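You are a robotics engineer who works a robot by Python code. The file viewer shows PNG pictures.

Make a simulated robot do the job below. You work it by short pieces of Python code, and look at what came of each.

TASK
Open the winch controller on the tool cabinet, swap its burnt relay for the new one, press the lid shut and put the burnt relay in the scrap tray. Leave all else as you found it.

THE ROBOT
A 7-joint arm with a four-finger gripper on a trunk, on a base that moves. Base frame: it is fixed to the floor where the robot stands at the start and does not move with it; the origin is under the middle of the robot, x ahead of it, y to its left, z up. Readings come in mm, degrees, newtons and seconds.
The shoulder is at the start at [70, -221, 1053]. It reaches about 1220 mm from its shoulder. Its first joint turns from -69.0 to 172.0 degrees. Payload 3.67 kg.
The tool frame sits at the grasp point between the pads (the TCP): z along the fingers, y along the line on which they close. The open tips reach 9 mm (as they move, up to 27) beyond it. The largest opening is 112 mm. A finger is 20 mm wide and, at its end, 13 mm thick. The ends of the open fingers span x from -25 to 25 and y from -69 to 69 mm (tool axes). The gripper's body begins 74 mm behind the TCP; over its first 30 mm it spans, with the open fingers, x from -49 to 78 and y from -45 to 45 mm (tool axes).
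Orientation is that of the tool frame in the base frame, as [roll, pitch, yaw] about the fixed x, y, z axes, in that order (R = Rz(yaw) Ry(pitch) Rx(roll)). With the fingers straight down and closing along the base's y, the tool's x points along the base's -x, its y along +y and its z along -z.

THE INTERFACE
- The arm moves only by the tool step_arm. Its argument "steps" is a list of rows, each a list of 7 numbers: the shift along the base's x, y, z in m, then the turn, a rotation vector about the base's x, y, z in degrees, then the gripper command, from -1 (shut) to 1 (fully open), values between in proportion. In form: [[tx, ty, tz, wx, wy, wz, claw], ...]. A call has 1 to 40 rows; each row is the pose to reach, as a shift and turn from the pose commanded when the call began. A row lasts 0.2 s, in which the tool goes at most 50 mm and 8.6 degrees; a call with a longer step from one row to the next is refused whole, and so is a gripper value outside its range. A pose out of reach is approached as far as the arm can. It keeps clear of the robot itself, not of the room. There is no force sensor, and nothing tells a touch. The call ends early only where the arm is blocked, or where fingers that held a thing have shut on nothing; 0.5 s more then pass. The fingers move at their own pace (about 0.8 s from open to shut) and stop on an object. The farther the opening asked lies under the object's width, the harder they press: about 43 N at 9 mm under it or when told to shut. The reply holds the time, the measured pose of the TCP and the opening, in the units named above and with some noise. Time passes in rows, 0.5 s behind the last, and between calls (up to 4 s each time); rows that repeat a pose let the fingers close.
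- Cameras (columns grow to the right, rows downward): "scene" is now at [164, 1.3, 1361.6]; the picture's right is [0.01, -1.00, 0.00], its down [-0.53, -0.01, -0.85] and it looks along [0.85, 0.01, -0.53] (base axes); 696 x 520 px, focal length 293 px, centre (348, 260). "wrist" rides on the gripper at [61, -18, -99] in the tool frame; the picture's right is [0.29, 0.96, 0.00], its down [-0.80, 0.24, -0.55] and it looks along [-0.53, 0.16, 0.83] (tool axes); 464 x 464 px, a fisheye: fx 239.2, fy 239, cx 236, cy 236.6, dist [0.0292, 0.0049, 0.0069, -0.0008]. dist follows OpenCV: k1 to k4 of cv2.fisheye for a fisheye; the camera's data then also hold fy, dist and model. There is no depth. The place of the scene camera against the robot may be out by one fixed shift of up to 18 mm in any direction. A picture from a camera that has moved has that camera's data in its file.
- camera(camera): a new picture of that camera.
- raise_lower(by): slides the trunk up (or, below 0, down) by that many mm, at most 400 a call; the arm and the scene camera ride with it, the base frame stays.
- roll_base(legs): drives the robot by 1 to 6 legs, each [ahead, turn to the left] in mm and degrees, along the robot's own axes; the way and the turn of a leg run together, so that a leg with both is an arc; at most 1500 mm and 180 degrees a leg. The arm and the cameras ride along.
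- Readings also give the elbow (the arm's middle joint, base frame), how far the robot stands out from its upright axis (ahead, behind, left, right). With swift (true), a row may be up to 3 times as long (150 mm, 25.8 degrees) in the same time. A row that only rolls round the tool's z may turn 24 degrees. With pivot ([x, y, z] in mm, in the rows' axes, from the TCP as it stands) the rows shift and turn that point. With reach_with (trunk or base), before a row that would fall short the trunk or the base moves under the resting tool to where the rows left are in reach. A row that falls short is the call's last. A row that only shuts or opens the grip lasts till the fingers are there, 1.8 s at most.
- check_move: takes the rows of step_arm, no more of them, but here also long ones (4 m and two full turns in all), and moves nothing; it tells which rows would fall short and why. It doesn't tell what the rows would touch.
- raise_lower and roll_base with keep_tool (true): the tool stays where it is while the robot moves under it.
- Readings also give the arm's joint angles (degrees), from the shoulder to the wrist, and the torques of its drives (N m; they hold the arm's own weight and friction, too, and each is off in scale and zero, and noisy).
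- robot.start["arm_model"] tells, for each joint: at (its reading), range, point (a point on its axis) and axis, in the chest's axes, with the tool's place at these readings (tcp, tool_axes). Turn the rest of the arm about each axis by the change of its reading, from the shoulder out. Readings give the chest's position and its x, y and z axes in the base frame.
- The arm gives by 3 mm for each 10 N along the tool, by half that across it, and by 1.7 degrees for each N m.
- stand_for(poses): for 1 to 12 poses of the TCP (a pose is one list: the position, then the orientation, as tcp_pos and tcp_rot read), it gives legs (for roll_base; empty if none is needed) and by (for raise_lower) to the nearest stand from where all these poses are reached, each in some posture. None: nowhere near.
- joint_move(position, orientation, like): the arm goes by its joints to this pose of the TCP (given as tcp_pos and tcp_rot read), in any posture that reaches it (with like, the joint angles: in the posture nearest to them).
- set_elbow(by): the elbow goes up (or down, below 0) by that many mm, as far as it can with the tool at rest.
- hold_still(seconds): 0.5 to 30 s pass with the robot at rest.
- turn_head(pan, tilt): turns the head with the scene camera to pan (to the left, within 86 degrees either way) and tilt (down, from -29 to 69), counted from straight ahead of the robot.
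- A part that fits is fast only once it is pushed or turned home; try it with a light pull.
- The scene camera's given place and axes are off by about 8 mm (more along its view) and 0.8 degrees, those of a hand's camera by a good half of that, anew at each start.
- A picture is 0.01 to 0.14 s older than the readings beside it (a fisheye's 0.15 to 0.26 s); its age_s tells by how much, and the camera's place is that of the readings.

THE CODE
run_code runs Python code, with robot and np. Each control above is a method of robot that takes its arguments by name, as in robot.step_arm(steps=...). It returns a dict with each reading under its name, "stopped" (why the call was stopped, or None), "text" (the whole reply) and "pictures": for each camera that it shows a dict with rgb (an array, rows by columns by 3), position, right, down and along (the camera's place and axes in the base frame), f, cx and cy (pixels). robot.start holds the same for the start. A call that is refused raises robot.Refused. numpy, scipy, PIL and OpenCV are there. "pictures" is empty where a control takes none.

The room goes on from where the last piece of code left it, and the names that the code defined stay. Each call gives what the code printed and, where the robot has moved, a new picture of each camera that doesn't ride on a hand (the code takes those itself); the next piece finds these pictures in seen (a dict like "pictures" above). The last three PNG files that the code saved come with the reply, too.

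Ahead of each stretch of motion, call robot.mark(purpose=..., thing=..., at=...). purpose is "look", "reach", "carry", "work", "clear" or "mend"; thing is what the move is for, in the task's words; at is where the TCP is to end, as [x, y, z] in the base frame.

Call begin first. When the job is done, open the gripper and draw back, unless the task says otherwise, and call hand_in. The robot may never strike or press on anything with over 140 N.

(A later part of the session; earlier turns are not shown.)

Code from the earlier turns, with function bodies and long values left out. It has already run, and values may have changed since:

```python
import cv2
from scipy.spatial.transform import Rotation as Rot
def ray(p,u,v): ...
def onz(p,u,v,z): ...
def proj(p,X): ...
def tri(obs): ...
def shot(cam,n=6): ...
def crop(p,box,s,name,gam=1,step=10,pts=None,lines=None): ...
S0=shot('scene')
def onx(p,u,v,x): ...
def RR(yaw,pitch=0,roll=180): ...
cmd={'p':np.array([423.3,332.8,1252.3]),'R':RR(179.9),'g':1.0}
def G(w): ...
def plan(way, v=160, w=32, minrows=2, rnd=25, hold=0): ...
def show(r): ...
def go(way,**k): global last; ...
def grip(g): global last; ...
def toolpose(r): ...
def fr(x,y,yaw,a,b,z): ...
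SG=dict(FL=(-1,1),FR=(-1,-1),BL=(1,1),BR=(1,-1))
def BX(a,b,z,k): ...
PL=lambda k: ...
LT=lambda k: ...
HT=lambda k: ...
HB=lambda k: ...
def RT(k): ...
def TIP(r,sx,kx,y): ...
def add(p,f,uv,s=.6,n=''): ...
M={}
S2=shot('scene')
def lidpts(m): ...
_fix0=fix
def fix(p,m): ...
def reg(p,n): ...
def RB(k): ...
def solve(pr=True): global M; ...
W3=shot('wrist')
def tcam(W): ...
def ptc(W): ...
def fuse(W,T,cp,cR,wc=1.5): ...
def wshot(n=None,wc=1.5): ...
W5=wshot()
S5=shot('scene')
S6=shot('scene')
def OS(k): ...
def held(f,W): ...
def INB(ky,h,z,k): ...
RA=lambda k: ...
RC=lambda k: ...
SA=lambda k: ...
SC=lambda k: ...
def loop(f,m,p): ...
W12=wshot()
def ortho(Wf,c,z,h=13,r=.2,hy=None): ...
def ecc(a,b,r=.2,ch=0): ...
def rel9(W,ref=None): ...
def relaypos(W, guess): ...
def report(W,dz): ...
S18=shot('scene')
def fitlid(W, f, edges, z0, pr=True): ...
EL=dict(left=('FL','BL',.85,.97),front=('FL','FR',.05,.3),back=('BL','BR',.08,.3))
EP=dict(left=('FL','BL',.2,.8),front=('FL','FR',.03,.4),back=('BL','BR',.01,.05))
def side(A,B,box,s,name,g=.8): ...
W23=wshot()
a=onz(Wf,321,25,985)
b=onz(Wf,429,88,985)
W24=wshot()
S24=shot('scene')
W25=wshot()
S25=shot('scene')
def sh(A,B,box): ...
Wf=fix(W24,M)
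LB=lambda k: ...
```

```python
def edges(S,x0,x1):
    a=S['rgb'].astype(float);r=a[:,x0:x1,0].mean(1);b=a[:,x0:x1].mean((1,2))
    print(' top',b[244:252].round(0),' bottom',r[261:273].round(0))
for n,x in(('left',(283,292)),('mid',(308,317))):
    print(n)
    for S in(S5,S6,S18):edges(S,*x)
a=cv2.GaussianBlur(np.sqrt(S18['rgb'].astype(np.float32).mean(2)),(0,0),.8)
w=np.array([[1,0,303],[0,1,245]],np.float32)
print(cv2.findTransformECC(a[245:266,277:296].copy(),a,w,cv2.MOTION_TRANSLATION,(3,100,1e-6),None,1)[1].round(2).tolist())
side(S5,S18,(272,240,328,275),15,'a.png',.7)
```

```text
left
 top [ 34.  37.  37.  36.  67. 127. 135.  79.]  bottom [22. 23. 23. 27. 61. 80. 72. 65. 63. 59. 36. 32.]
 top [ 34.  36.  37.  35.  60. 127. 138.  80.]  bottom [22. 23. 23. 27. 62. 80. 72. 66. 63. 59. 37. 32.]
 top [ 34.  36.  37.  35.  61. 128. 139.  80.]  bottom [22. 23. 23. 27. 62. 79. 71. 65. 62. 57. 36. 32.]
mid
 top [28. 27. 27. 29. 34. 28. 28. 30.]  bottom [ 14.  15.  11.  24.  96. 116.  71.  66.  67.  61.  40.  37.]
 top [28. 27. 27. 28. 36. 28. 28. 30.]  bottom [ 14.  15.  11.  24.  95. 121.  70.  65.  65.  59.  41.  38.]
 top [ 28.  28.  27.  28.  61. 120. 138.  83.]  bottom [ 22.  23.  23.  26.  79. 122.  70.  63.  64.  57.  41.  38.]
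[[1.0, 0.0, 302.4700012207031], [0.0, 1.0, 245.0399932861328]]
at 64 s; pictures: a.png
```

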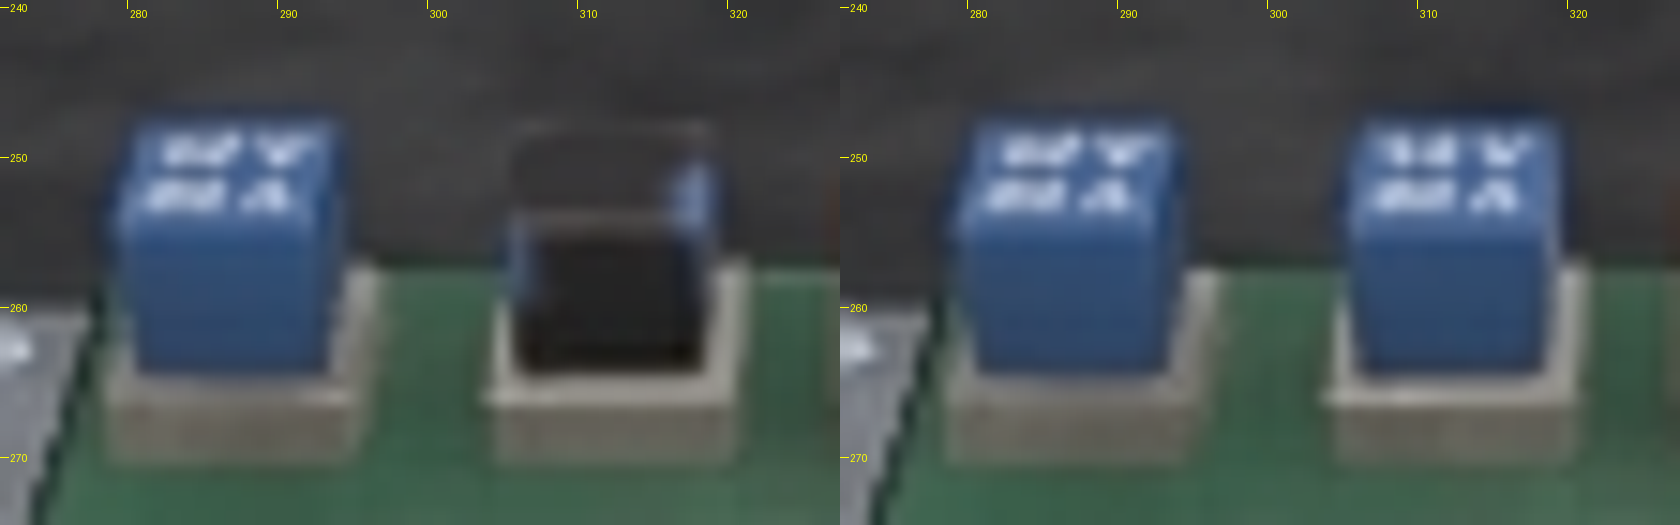

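```python
robot.mark(purpose='mend',thing='lid of the winch controller',at=[717.3,77.8,1066.5])
go([((717.3,77.8,1125),None,G(50)),((717.3,77.8,1066.5),None,G(34))],v=130,rnd=22)
W26=wshot()
grip(-1)
W27=wshot();S27=shot('scene')
def band(S):
    g=S['rgb'].astype(float).mean(2);out=[]
    for x0,x1 in((276,296),(300,330),(333,347)):
        c=g[274:288,x0:x1].mean(1);lo=c[6:9].min()
        top=274+((c[:7]-lo)/(c[1]-lo)).clip(0,1).sum()-.5;bot=287.5-((c[8:]-lo)/(c[12]-lo)).clip(0,1).sum()
        out.append(round(float(bot-top),2))
    return out
print(band(S27))
for W in(W26,W27):print(fitlid(W,lambda k:held(LT(k),W),EL,0),fitlid(W,PL,EP,0),W['tp'])
side(W3,W27,(150,0,370,240),4,'a.png')
```

```text
{'t': 66.8, 'stopped': None, 'tcp_pos': [716.0, 78.9, 1067.2], 'tcp_rot': [179.9, -0.2, 92.1], 'width': 35.4, 'joint angles': [124.8, 17.6, 70.2, 91.6, 123.0, 82.2, -26.3], 'joint torques': [43.28, 6.08, 15.42, -12.5, -0.02, -0.05, -0.24], 'elbow': [493.4, -347.0, 1336.0]}
tool by cam [ 716.3   79.  1066.6] [180.0, -0.24, 92.08] cmd [ 717.3   77.8 1066.5]
{'t': 67.5, 'stopped': None, 'tcp_pos': [716.4, 78.6, 1066.9], 'tcp_rot': [180.0, -0.3, 92.1], 'width': 13.8, 'joint angles': [124.8, 17.6, 70.2, 91.6, 123.1, 82.3, -26.3], 'joint torques': [43.36, 5.39, 15.89, -12.65, 0.14, 0.15, -0.19], 'elbow': [493.4, -347.0, 1336.0]}
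tool by cam [ 716.6   78.7 1066.3] [-179.92, -0.28, 92.07] cmd [ 717.3   77.8 1066.5]
[6.86, 6.93, 6.78]
{'left': -2.7, 'front': 1.2, 'back': -0.1} {'left': -2.1, 'front': 0.5, 'back': -0.6} [ 716.6   78.5 1066.7]
{'left': -1.8, 'front': 0.0, 'back': -1.1} {'left': -1.4, 'front': -0.1, 'back': -1.0} [ 716.9   78.3 1066.6]
at 68 s; pictures: scene, a.png
```

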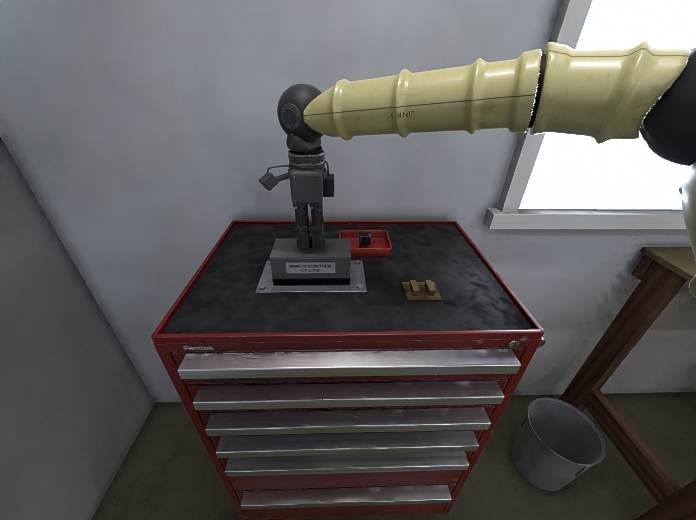

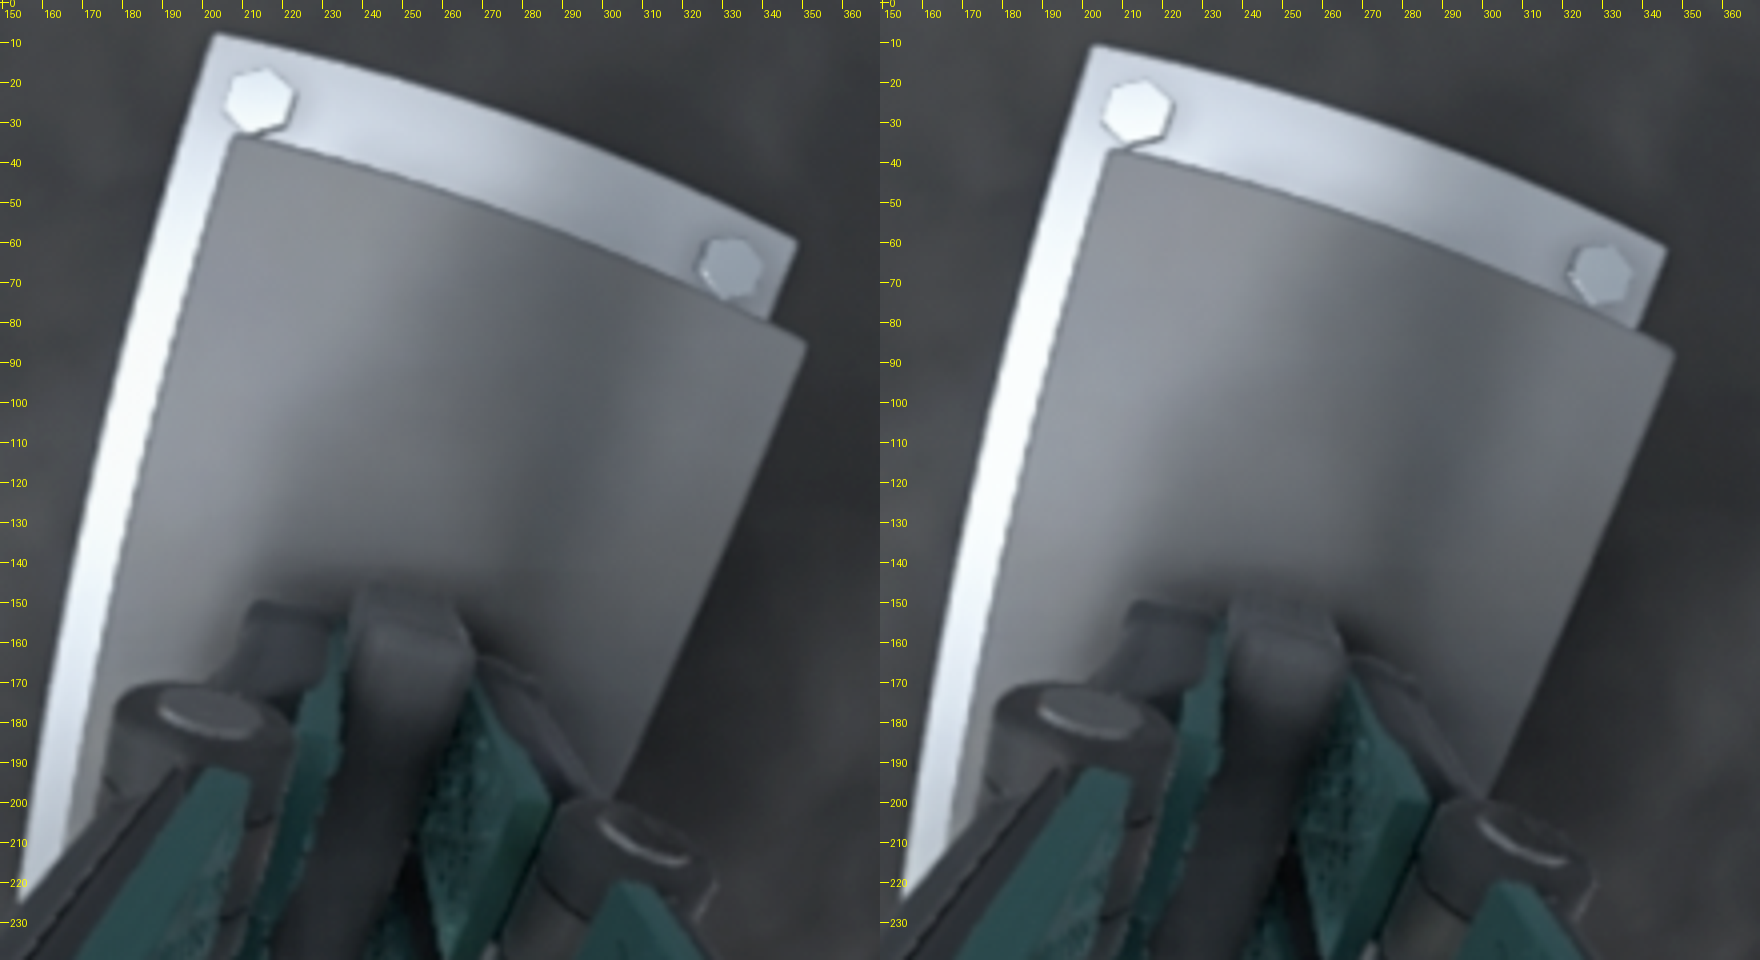

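```python
robot.mark(purpose='mend',thing='lid of the winch controller',at=[717.3,78.2,1075])
go([((717.3,77.8,1115),None,None)],v=65)
Wl=wshot();Sl=shot('scene')
go([((717.3,78.3,1075),None,None)],v=60)
W28=wshot();S28=shot('scene')
for W in(W3,W27,W28):print(fitlid(W,lambda k:held(LT(k),W),EL,0),fitlid(W,PL,EP,0),W['tp'])
side(Sl,S28,(250,210,372,300),7,'b.png',.7)
```

```text
{'t': 69.0, 'stopped': None, 'tcp_pos': [717.0, 78.5, 1115.9], 'tcp_rot': [179.9, -0.3, 92.1], 'width': 13.8, 'joint angles': [126.8, 17.2, 71.9, 88.6, 125.2, 85.9, -27.8], 'joint torques': [44.74, 6.37, 15.06, -13.6, 0.03, 0.07, -0.18], 'elbow': [482.1, -344.5, 1349.2]}
tool by cam [ 718.5   78.8 1115.2] [179.94, -0.3, 92.02] cmd [ 717.3   77.8 1115. ]
{'t': 70.4, 'stopped': None, 'tcp_pos': [717.6, 80.1, 1075.6], 'tcp_rot': [179.9, -0.2, 92.1], 'width': 13.8, 'joint angles': [125.0, 17.5, 70.6, 91.1, 123.3, 82.9, -26.5], 'joint torques': [45.19, 6.66, 16.15, -12.96, -0.03, 0.18, -0.24], 'elbow': [492.9, -347.1, 1333.4]}
tool by cam [ 717.3   79.9 1073.5] [179.9, -0.26, 91.99] cmd [ 717.3   78.3 1075. ]
{'left': -0.2, 'front': -0.2, 'back': 0.0} {'left': 0.0, 'front': 0.1, 'back': -0.4} [ 717.4   78.3 1064. ]
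{'left': -1.8, 'front': 0.0, 'back': -1.1} {'left': -1.4, 'front': -0.1, 'back': -1.0} [ 716.9   78.3 1066.6]
{'left': -1.5, 'front': 0.0, 'back': -1.1} {'left': -1.3, 'front': 1.4, 'back': -0.6} [ 717.4   79.3 1074.7]
at 70 s; pictures: scene, b.png
```

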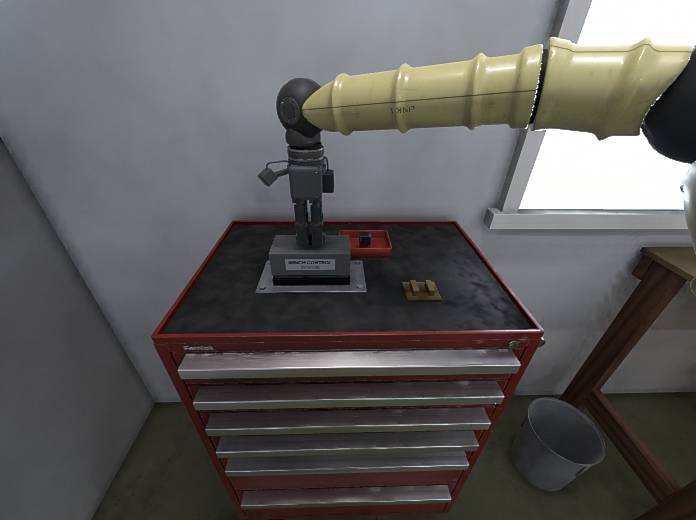

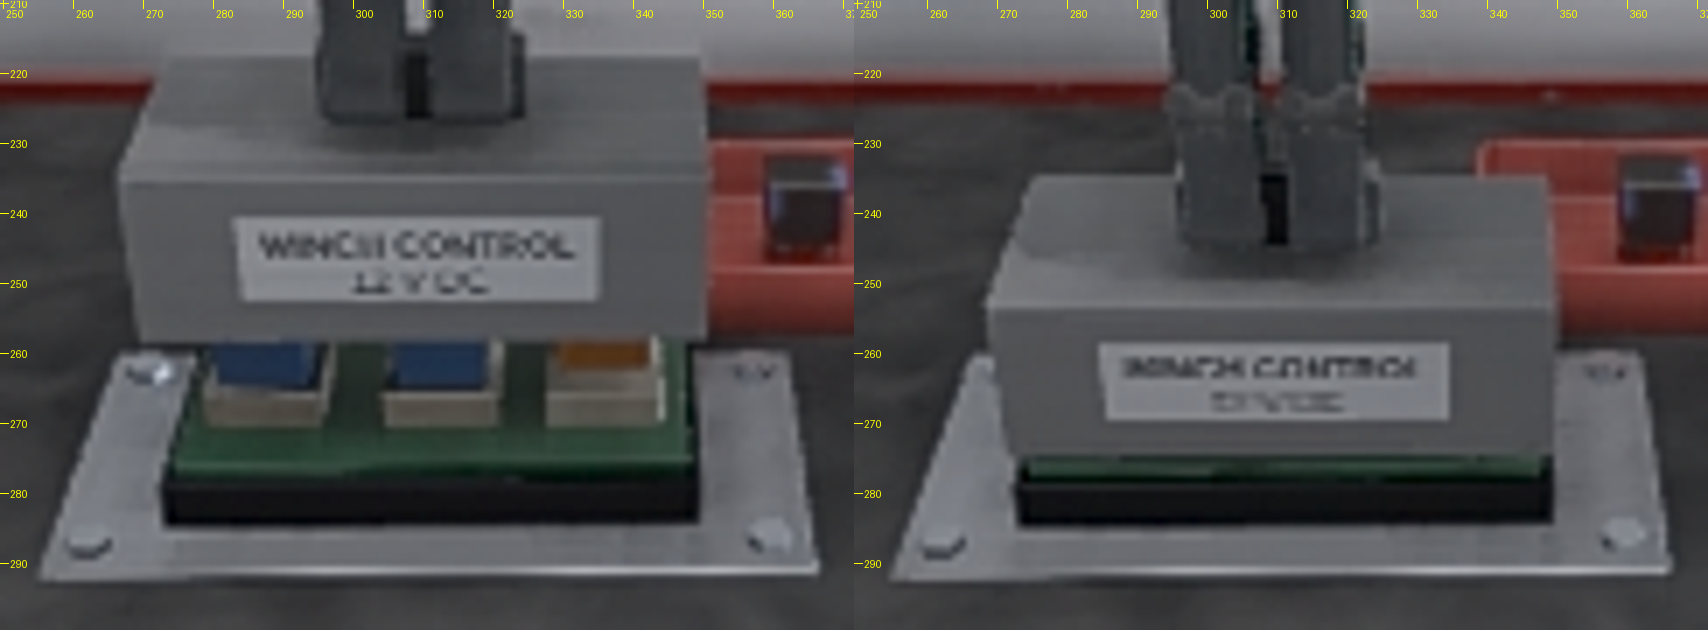

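```python
robot.mark(purpose='mend',thing='lid of the winch controller',at=[717.9,77.7,1065])
go([((717.9,77.7,1072.5),None,None),((717.9,77.7,1054),None,None)],v=18,rnd=1)
W29=wshot(wc=0);S29=shot('scene');b=band(S29);print(b)
if max(b)<6.6:
    go([((717.9,77.7,1066.5),None,None)],v=18)
    W30=wshot(wc=0);S30=shot('scene');print(band(S30))
    side(W29,W30,(190,0,370,110),5,'a.png')
```

```text
{'t': 72.1, 'stopped': None, 'tcp_pos': [717.0, 78.8, 1067.6], 'tcp_rot': [179.7, -0.4, 92.2], 'width': 13.8, 'joint angles': [124.5, 17.6, 70.3, 91.6, 122.7, 82.1, -26.3], 'joint torques': [28.53, 4.38, 5.19, -7.41, -0.27, 0.17, -0.32], 'elbow': [493.0, -346.8, 1332.4]}
tool by cam [ 718.3   79.1 1066.3] [179.73, -0.31, 92.11] cmd [ 717.9   77.7 1054. ]
[6.5, 6.34, 6.22]
{'t': 73.4, 'stopped': None, 'tcp_pos': [717.0, 78.8, 1067.6], 'tcp_rot': [179.7, -0.4, 92.2], 'width': 13.8, 'joint angles': [124.7, 17.7, 70.3, 91.7, 122.7, 82.1, -26.2], 'joint torques': [47.99, 9.83, 15.31, -15.08, -0.66, 1.23, -0.17], 'elbow': [494.8, -346.7, 1329.7]}
tool by cam [ 718.3   79.1 1066.3] [179.75, -0.31, 92.1] cmd [ 717.9   77.7 1066.5]
[6.41, 6.15, 6.32]
at 73 s; pictures: scene, a.png
```

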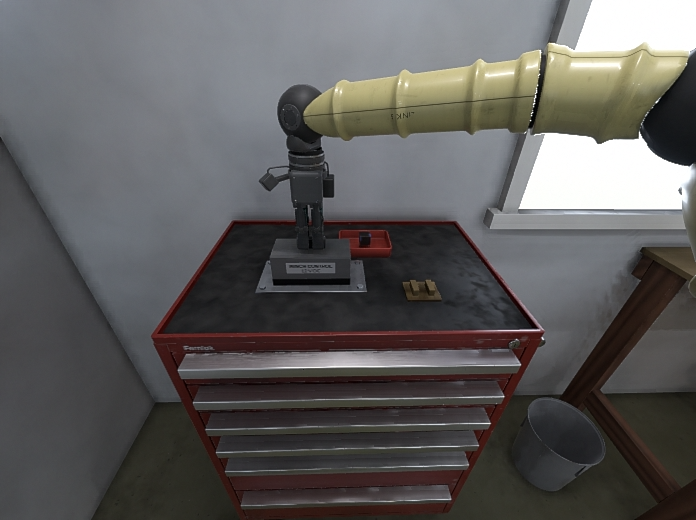

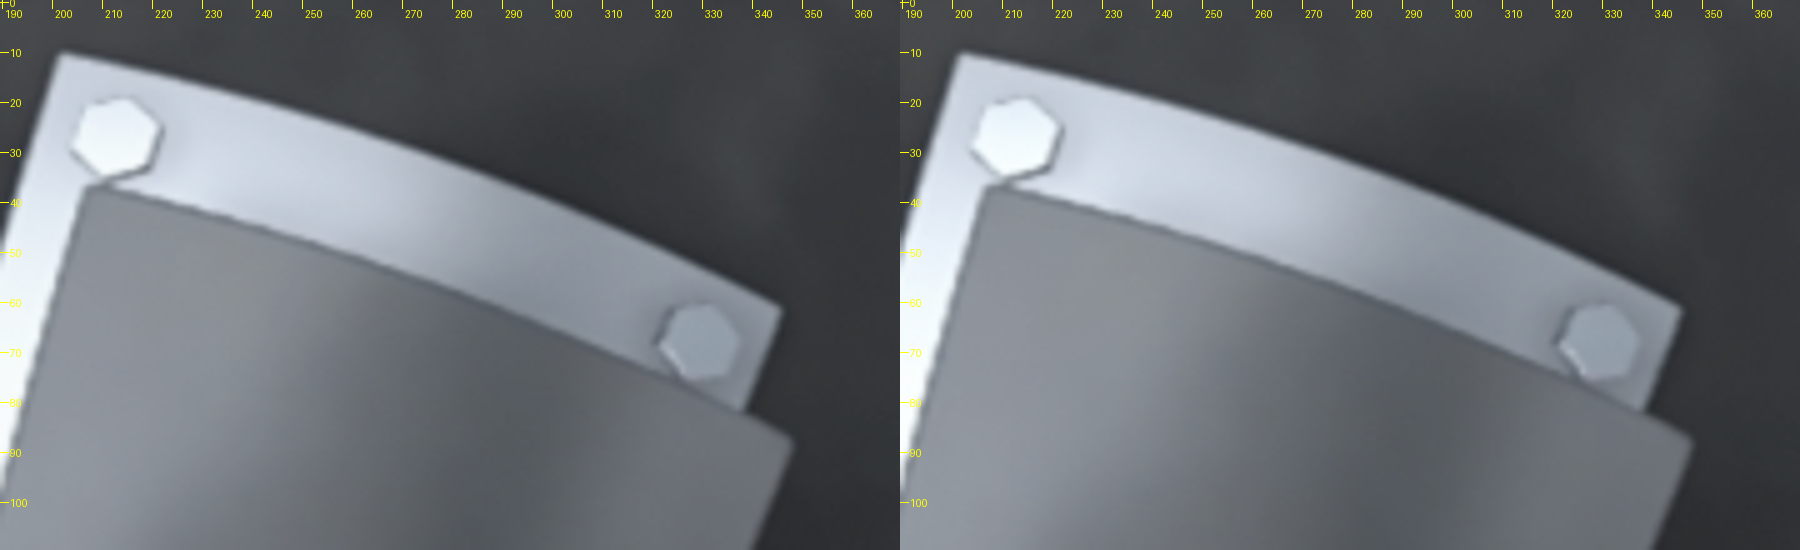

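```python
am=robot.start['arm_model']
def jac(q):
    pts=np.array(am['point'],float);ax=np.array(am['axis'],float);t=np.array(am['tcp'],float)
    for i in range(7):
        R_=Rot.from_rotvec(ax[i]*np.radians(q[i]-am['at'][i]));o=pts[i].copy()
        if i<6: pts[i+1:]=R_.apply(pts[i+1:]-o)+o;ax[i+1:]=R_.apply(ax[i+1:])
        t=R_.apply(t-o)+o
    return np.hstack([np.cross(ax,(t-pts)/1000),ax])
t0=np.mean([[43.4,6.84,15.02,-11.64,-.1,.12,-.11],[43.64,5.78,15.09,-12.83,-.04,.2,-.29],[43.28,6.08,15.42,-12.5,-.02,-.05,-.24],[43.03,5.83,16.1,-13.31,0,-.02,-.23]],0)
J=jac(last['joint angles']);wt=1/np.array([.6,.6,.5,.6,.1,.1,.1])
for n,t in dict(hang=[45.19,6.66,16.15,-12.96,-.03,.18,-.24],hang2=[44.53,6.88,16.12,-12.75,-.12,.13,-.16],press1=[32.91,3.01,8.54,-6.26,.98,1,-.14],pull1=[49.75,7.77,19.17,-14.15,0,.69,-.16],press2=[28.53,4.38,5.19,-7.41,-.27,.17,-.32],pull2=last['joint torques']).items():
    print(n,np.linalg.lstsq(J*wt[:,None],(np.array(t)-t0)*wt,rcond=None)[0])
def widths(W):
    B=_fix0(W,M);e=fitlid(W,LT,EL,0);p_=fitlid(W,PL,EP,0)
    dl=B['position'][2]-M['zl'];dp=B['position'][2]-M['zp']
    return round(float(dp*2*M['pa']/(2*M['pa']+p_['back']-p_['front'])),2),round(float(dl*2*M['la']/(2*M['la']+e['back']-e['front'])),2)
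def bolts(W):
    out=[]
    for box in[(200,10,228,30),(320,52,352,70)]:
        out.append(np.array(box[:2])+sh(W3,W,box))
    return np.linalg.norm(out[1]-out[0])
for n in 'W3 W21 W22 W26 W27 W29 W30'.split():print(n,widths(globals()[n]),round(float(195*bolts(W3)/bolts(globals()[n])-195),2))
```

```text
hang [-0.7 -0.7  2.3  0.  -0.1  0. ]
hang2 [-1.1 -1.1  1.5  0.2 -0.3 -0.1]
press1 [ -4.9  -1.5 -16.   -0.1   0.2  -0.1]
pull1 [-2.3 -1.3  9.4 -0.3 -0.2 -0.1]
press2 [  1.1  -2.9 -22.4   0.5   0.1   0.1]
pull2 [ 1.4 -4.8  6.4 -0.3  0.2 -0.1]
W3 (200.07, 127.76) 0.0
W21 (201.33, 127.84) 1.51
W22 (200.32, 127.84) 0.33
W26 (203.84, 130.32) 4.66
W27 (203.39, 129.88) 4.02
W29 (202.08, 129.76) 2.66
W30 (202.25, 129.6) 2.61
at 73 s; pictures: none, as the robot has not moved
```

```python
robot.mark(purpose='clear',thing='lid of the winch controller',at=[660,40,1220])
g=G(40)
last=robot.step_arm(steps=[[0,0,-.002,0,0,0,-1],[0,0,-.0035,0,0,0,-1],[0,0,-.0035,0,0,0,g]]);show(last)
cmd['p']=cmd['p']+[0,0,-3.5];cmd['g']=g
go([((717.9,77.7,1125),None,None),((660,40,1220),None,1.0)],v=140,rnd=22)
W31=wshot();S31=shot('scene');print(band(S31),band(S0),band(S2),band(S25))
print('label',sh(S0,S31,(280,254,340,275)),'plate',sh(S0,S31,(250,283,300,297)),sh(S0,S31,(335,283,372,297)))
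side(S0,S31,(250,220,400,300),6,'a.png',.7);crop(W31,(0,0,464,464),2,'b.png',.8,step=50)
```

```text
{'t': 74.5, 'stopped': None, 'tcp_pos': [717.1, 79.6, 1063.3], 'tcp_rot': [-179.9, 0.1, 92.2], 'width': 39.7, 'joint angles': [124.4, 17.5, 70.2, 91.5, 122.8, 82.3, -26.3], 'joint torques': [44.16, 6.08, 15.57, -12.82, -0.06, 0.23, -0.1], 'elbow': [494.5, -342.1, 1327.5]}
{'t': 76.7, 'stopped': None, 'tcp_pos': [659.8, 42.0, 1219.3], 'tcp_rot': [-179.8, 0.0, 92.3], 'width': 112.0, 'joint angles': [134.5, 21.6, 74.7, 91.1, 131.0, 92.8, -27.5], 'joint torques': [38.16, 3.98, 13.99, -13.73, -0.06, 0.22, -0.21], 'elbow': [432.0, -380.4, 1393.0]}
tool by cam [ 660.4   40.1 1218.8] [-179.8, -0.04, 92.08] cmd [ 660.   40. 1220.]
[6.41, 6.6, 6.58] [6.16, 6.26, 6.4] [6.47, 6.2, 6.13] [7.12, 7.08, 6.89]
label [-0.3 -0.3] plate [-0.1  0.1] [ 0.1 -0.1]
at 77 s; pictures: scene, a.png, b.png
```

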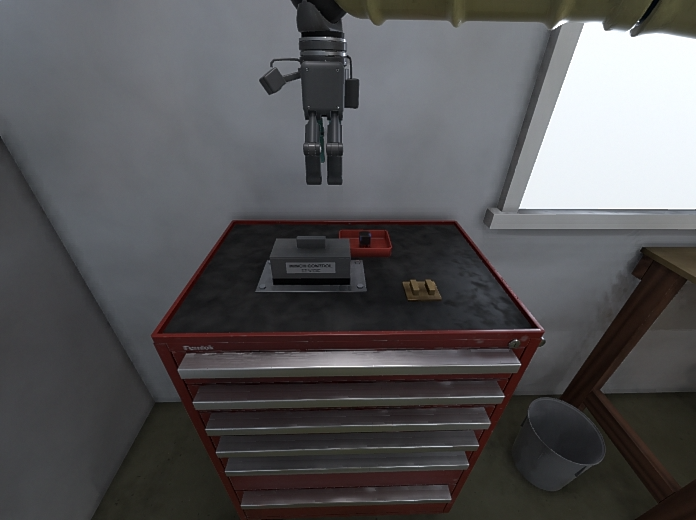

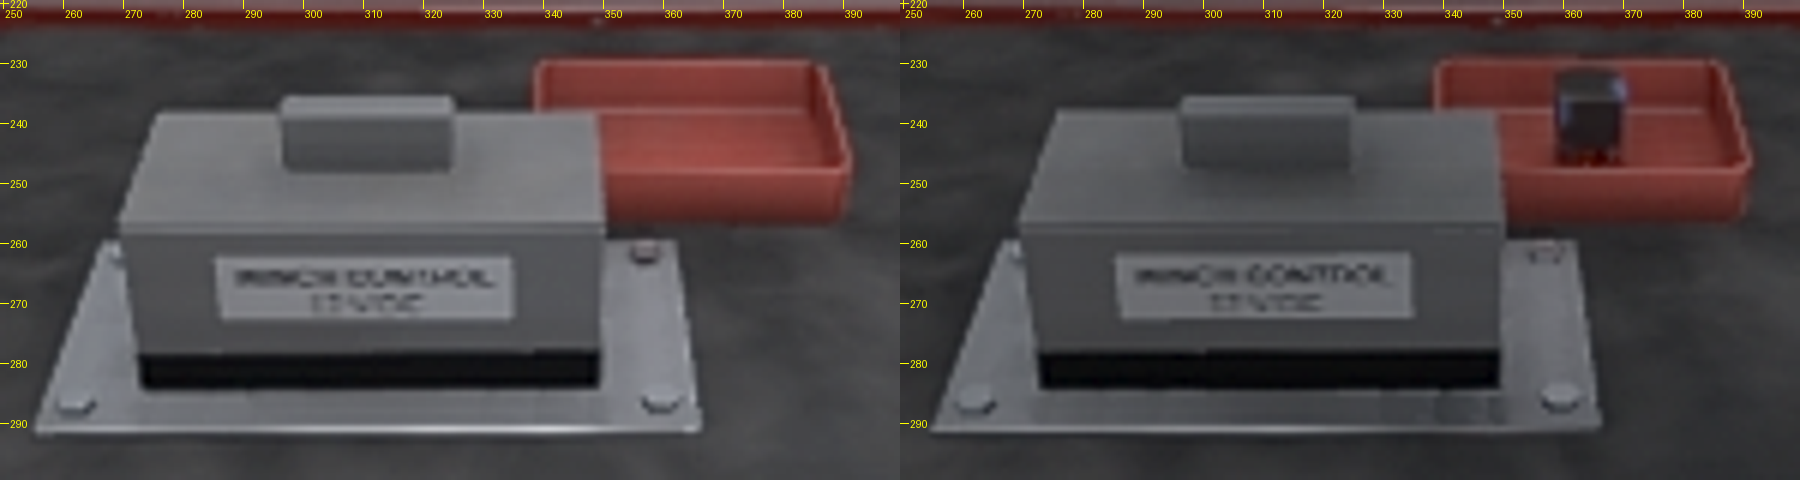

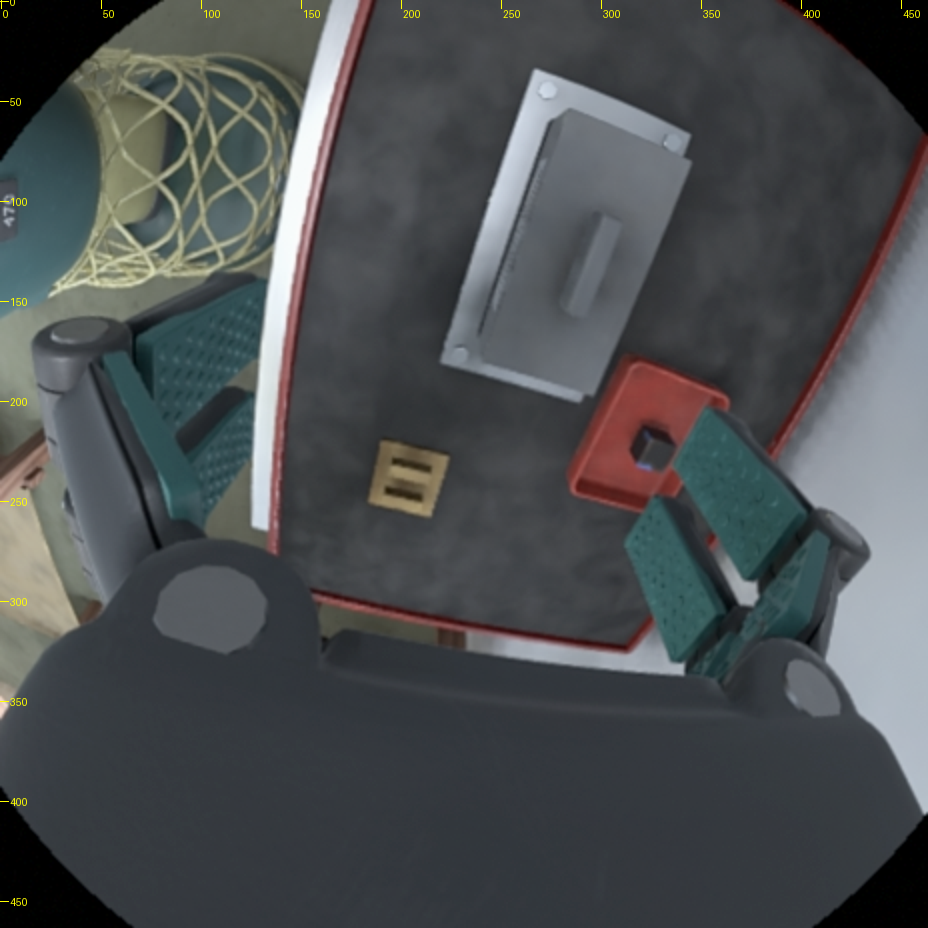

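```python
S31=shot('scene',16);W31=wshot()
def prof(S):
    g=(S['rgb'].astype(float).mean(2))
    c=g[274:288,276:347];lo=np.median(c[6:9].min(0))
    top=274+((c[:7]-lo)/(c[:2].mean(0)-lo)).clip(0,1).sum(0)-.5;bot=287.5-((c[8:]-lo)/(c[12:].mean(0)-lo)).clip(0,1).sum(0)
    return top,bot
np.set_printoptions(precision=2,suppress=True,linewidth=200)
for n in 'S0 S1 S2 S3 S21 S22 S29 S30 S31 S24 S25 S27'.split():
    t,b=prof(globals()[n]);print(n.ljust(4),(t[:70].reshape(14,5).mean(1)-278),'\n    ',(b[:70].reshape(14,5).mean(1)-284))
# wrist: lid-top edges against plate edges, all sides
def edgeoff(W,f,k1,k2,t0,t1,rng=3.5):
    B=_fix0(W,M);g=(W['rgb'].astype(np.float32).mean(2))
    a,b=f(k1)(M),f(k2)(M);e=(b-a)/np.linalg.norm(b-a);nn=np.array([-e[1],e[0],0]);nn*=np.sign(nn[np.argmax(abs(nn))])
    ts=np.linspace(t0,t1,80);ds=np.arange(-rng,rng,.05)
    P=a+ts[:,None,None]*(b-a)+ds[None,:,None]*nn
    uv=proj(B,P.reshape(-1,3)).astype(np.float32).reshape(80,-1,2)
    pr_=cv2.remap(g,uv[...,0],uv[...,1],cv2.INTER_CUBIC).mean(0)
    gr=np.abs(np.gradient(cv2.GaussianBlur(pr_[None],(0,0),4)[0]));w=(gr-.5*gr.max()).clip(0)
    return float((w*ds).sum()/w.sum())
for n in('W1','W31'):
    W=globals()[n];Wf=fix(W,M)
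crop(W31,(210,25,355,210),6,'a.png',.8)
```

```text
tool by cam [ 660.4   40.1 1218.8] [-179.8, -0.04, 92.08] cmd [ 660.   40. 1220.]
S0   [ 0.63  0.61  0.57  0.51  0.51  0.48  0.44  0.23  0.12  0.1   0.1   0.1   0.11 -0.12] 
     [0.82 0.82 0.76 0.65 0.56 0.63 0.57 0.48 0.43 0.39 0.33 0.38 0.35 0.34]
S1   [ 0.43  0.5   0.38  0.38  0.41  0.4   0.35  0.17  0.07  0.06  0.07  0.14 -0.06 -0.12] 
     [0.92 0.92 0.86 0.72 0.58 0.72 0.57 0.53 0.54 0.48 0.38 0.39 0.38 0.33]
S2   [0.65 0.62 0.69 0.72 0.72 0.71 0.69 0.7  0.69 0.67 0.62 0.5  0.39 0.34] 
     [1.11 1.12 1.1  1.1  1.07 0.96 0.85 0.83 0.83 0.73 0.62 0.64 0.66 0.5 ]
S3   [0.65 0.58 0.68 0.73 0.71 0.68 0.69 0.69 0.69 0.68 0.6  0.5  0.4  0.35] 
     [1.12 1.1  1.1  1.09 1.06 0.96 0.84 0.83 0.8  0.75 0.64 0.63 0.65 0.52]
S21  [0.74 0.72 0.73 0.78 0.78 0.68 0.72 0.75 0.74 0.74 0.7  0.7  0.66 0.65] 
     [1.27 1.11 1.12 1.09 1.1  1.08 1.08 1.07 1.   0.86 0.83 0.83 0.78 0.68]
S22  [0.63 0.58 0.64 0.65 0.6  0.49 0.46 0.46 0.42 0.18 0.07 0.07 0.06 0.05] 
     [0.95 0.84 0.84 0.8  0.75 0.66 0.67 0.66 0.59 0.5  0.4  0.4  0.41 0.38]
S29  [0.76 0.72 0.8  0.78 0.77 0.75 0.81 0.76 0.76 0.75 0.73 0.7  0.65 0.63] 
     [1.34 1.26 1.14 1.11 1.11 1.09 1.1  1.1  1.08 1.02 0.94 0.84 0.83 0.82]
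S30  [0.62 0.6  0.65 0.65 0.64 0.66 0.52 0.47 0.44 0.45 0.44 0.21 0.06 0.05] 
     [1.09 1.   0.86 0.85 0.83 0.79 0.7  0.67 0.68 0.6  0.49 0.44 0.44 0.39]
S31  [ 0.04 -0.02  0.02  0.01  0.13 -0.21 -0.21 -0.13 -0.07 -0.08 -0.11 -0.15 -0.18 -0.2 ] 
     [0.46 0.48 0.39 0.52 0.41 0.55 0.56 0.54 0.51 0.43 0.4  0.45 0.42 0.44]
S24  [ 0.19  0.15  0.29 -0.03 -0.02 -0.03 -0.06 -0.09 -0.13 -0.16 -0.18 -0.18 -0.1  -0.29] 
     [1.13 1.12 1.13 1.13 1.12 1.06 0.97 0.88 0.86 0.83 0.76 0.64 0.66 0.62]
S25  [ 0.12  0.14  0.09 -0.06 -0.05 -0.1  -0.1  -0.11 -0.18 -0.17 -0.17 -0.08 -0.29 -0.31] 
     [1.13 1.13 1.14 1.13 1.11 1.02 0.89 0.88 0.86 0.79 0.7  0.65 0.65 0.55]
S27  [ 0.32  0.35  0.27  0.18  0.16  0.18  0.19  0.1  -0.1  -0.12 -0.14 -0.16 -0.16 -0.19] 
     [1.13 1.13 1.12 1.13 1.09 1.01 0.87 0.85 0.85 0.77 0.69 0.67 0.67 0.54]
at 77 s; pictures: a.png
```

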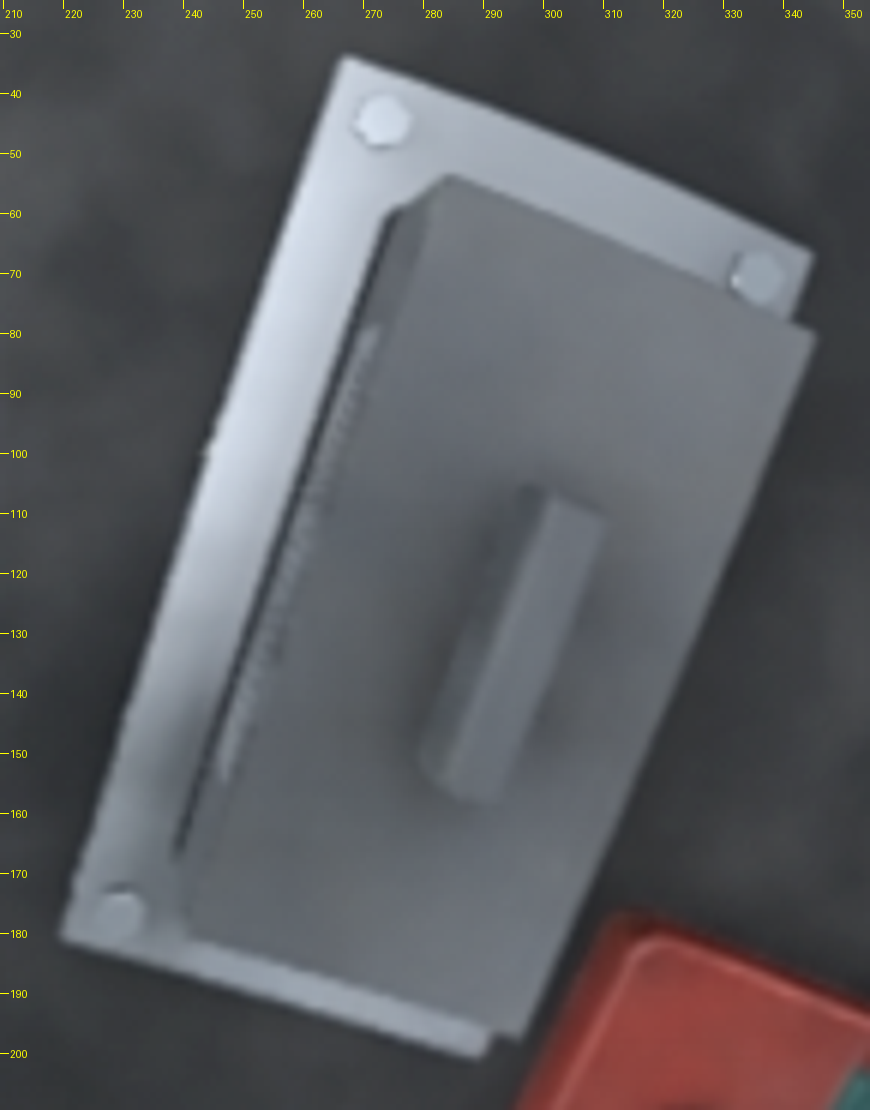

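```python
def hp(S):
    g=np.log(S['rgb'].astype(np.float32).mean(2)+8);g=cv2.GaussianBlur(g,(0,0),.9)-cv2.GaussianBlur(g,(0,0),2.2)
    return g/np.sqrt(cv2.GaussianBlur(g*g,(0,0),3)+.01**2)
H0=hp(S0)
def sh2(H,box,ref=H0):
    x0,y0,x1,y1=box;w=np.array([[1,0,x0],[0,1,y0]],np.float32)
    return cv2.findTransformECC(ref[y0:y1,x0:x1].copy(),H,w,cv2.MOTION_TRANSLATION,(3,100,1e-6),None,1)[1][1,2]-y0
BX_=dict(lidL=(262,232,292,257),lidface=(276,252,346,281),plate=(250,282,300,297),plateR=(352,255,372,297),tray=(374,225,396,260),stand=(396,274,446,305),rimB=(225,214,290,230),rimB2=(395,214,465,230),rimF=(280,326,550,345),sill=(480,200,540,235))
print('    ',list(BX_))
for n in 'S1 S2 S3 S21 S22 S29 S30 S31 S24 S25 S27'.split():
    S=globals()[n];H=hp(S);print(n.ljust(4),np.array([sh2(H,b) for b in BX_.values()]),S['position'],S['along'][2].round(4))
E=dict(pl=(PL,'FL','BL',.15,.8),pr=(PL,'FR','BR',.1,.9),pf=(PL,'FL','FR',.03,.4),ll=(LT,'FL','BL',.1,.7),lr=(LT,'FR','BR',.1,.8),lb=(LT,'BL','BR',.1,.6))
for n,ks in(('W31','pl pr pf ll lr lb'),('W2','pl pf ll lr lb'),('W1','pl pf lr lb'),('W25','pr lr')):
    print(n,{k:round(edgeoff(globals()[n],*E[k]),2) for k in ks.split()})
```

```text
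['lidL', 'lidface', 'plate', 'plateR', 'tray', 'stand', 'rimB', 'rimB2', 'rimF', 'sill']
S1   [-0.02 -0.07 -0.01  0.02  0.02  0.02  0.42  0.01 -0.02 -0.05] [ 163.8    1.2 1361.7] -0.5288
S2   [0.27 0.31 0.36 0.31 0.11 0.12 0.31 0.17 0.23 0.1 ] [ 163.9    1.1 1362.2] -0.5289
S3   [0.24 0.27 0.35 0.32 0.18 0.15 0.28 0.21 0.18 0.06] [ 163.8    0.9 1362.2] -0.5289
S21  [0.29 0.32 0.55 0.34 0.38 0.16 0.5  0.47 0.19 0.14] [ 163.6    1.2 1362.4] -0.5287
S22  [-0.12  0.06  0.02  0.29 -0.02  0.01 -0.11  0.03  0.16 -0.04] [ 164.8    1.2 1361.7] -0.5296
S29  [0.38 0.39 0.62 0.38 0.66 0.22 0.48 0.38 0.16 0.39] [ 162.3    1.  1362.7] -0.5278
S30  [-0.05  0.11  0.15  0.29  0.07  0.06  0.1   0.09  0.11  0.12] [ 164.2    1.4 1361.9] -0.5291
S31  [-0.2  -0.43 -0.11 -0.05 -0.04 -0.03 -0.29  0.09 -0.23 -0.09] [ 163.9    1.  1361.2] -0.5289
S24  [-0.12 -0.48  0.38  0.26  0.34  0.21  0.24  0.19  0.22  0.04] [ 163.9    0.9 1362.2] -0.5289
S25  [-0.24 -0.53  0.4   0.34  0.36  0.17  0.28  0.2   0.2   0.11] [ 164.3    1.1 1362.1] -0.5292
S27  [-0.14 -0.16  0.35  0.31  0.17  0.14  0.31  0.2   0.23  0.1 ] [ 164.1    1.  1362.2] -0.529
W31 {'pl': -0.89, 'pr': -0.1, 'pf': -0.32, 'll': -0.48, 'lr': 0.45, 'lb': -0.22}
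W2 {'pl': -1.2, 'pf': 1.88, 'll': -0.69, 'lr': -0.2, 'lb': 1.53}
W1 {'pl': 0.04, 'pf': -1.07, 'lr': -0.55, 'lb': -0.27}
W25 {'pr': 0.14, 'lr': -1.79}
at 77 s; pictures: none, as the robot has not moved
```

Request:
hand_in()

```text
Handed in.
```

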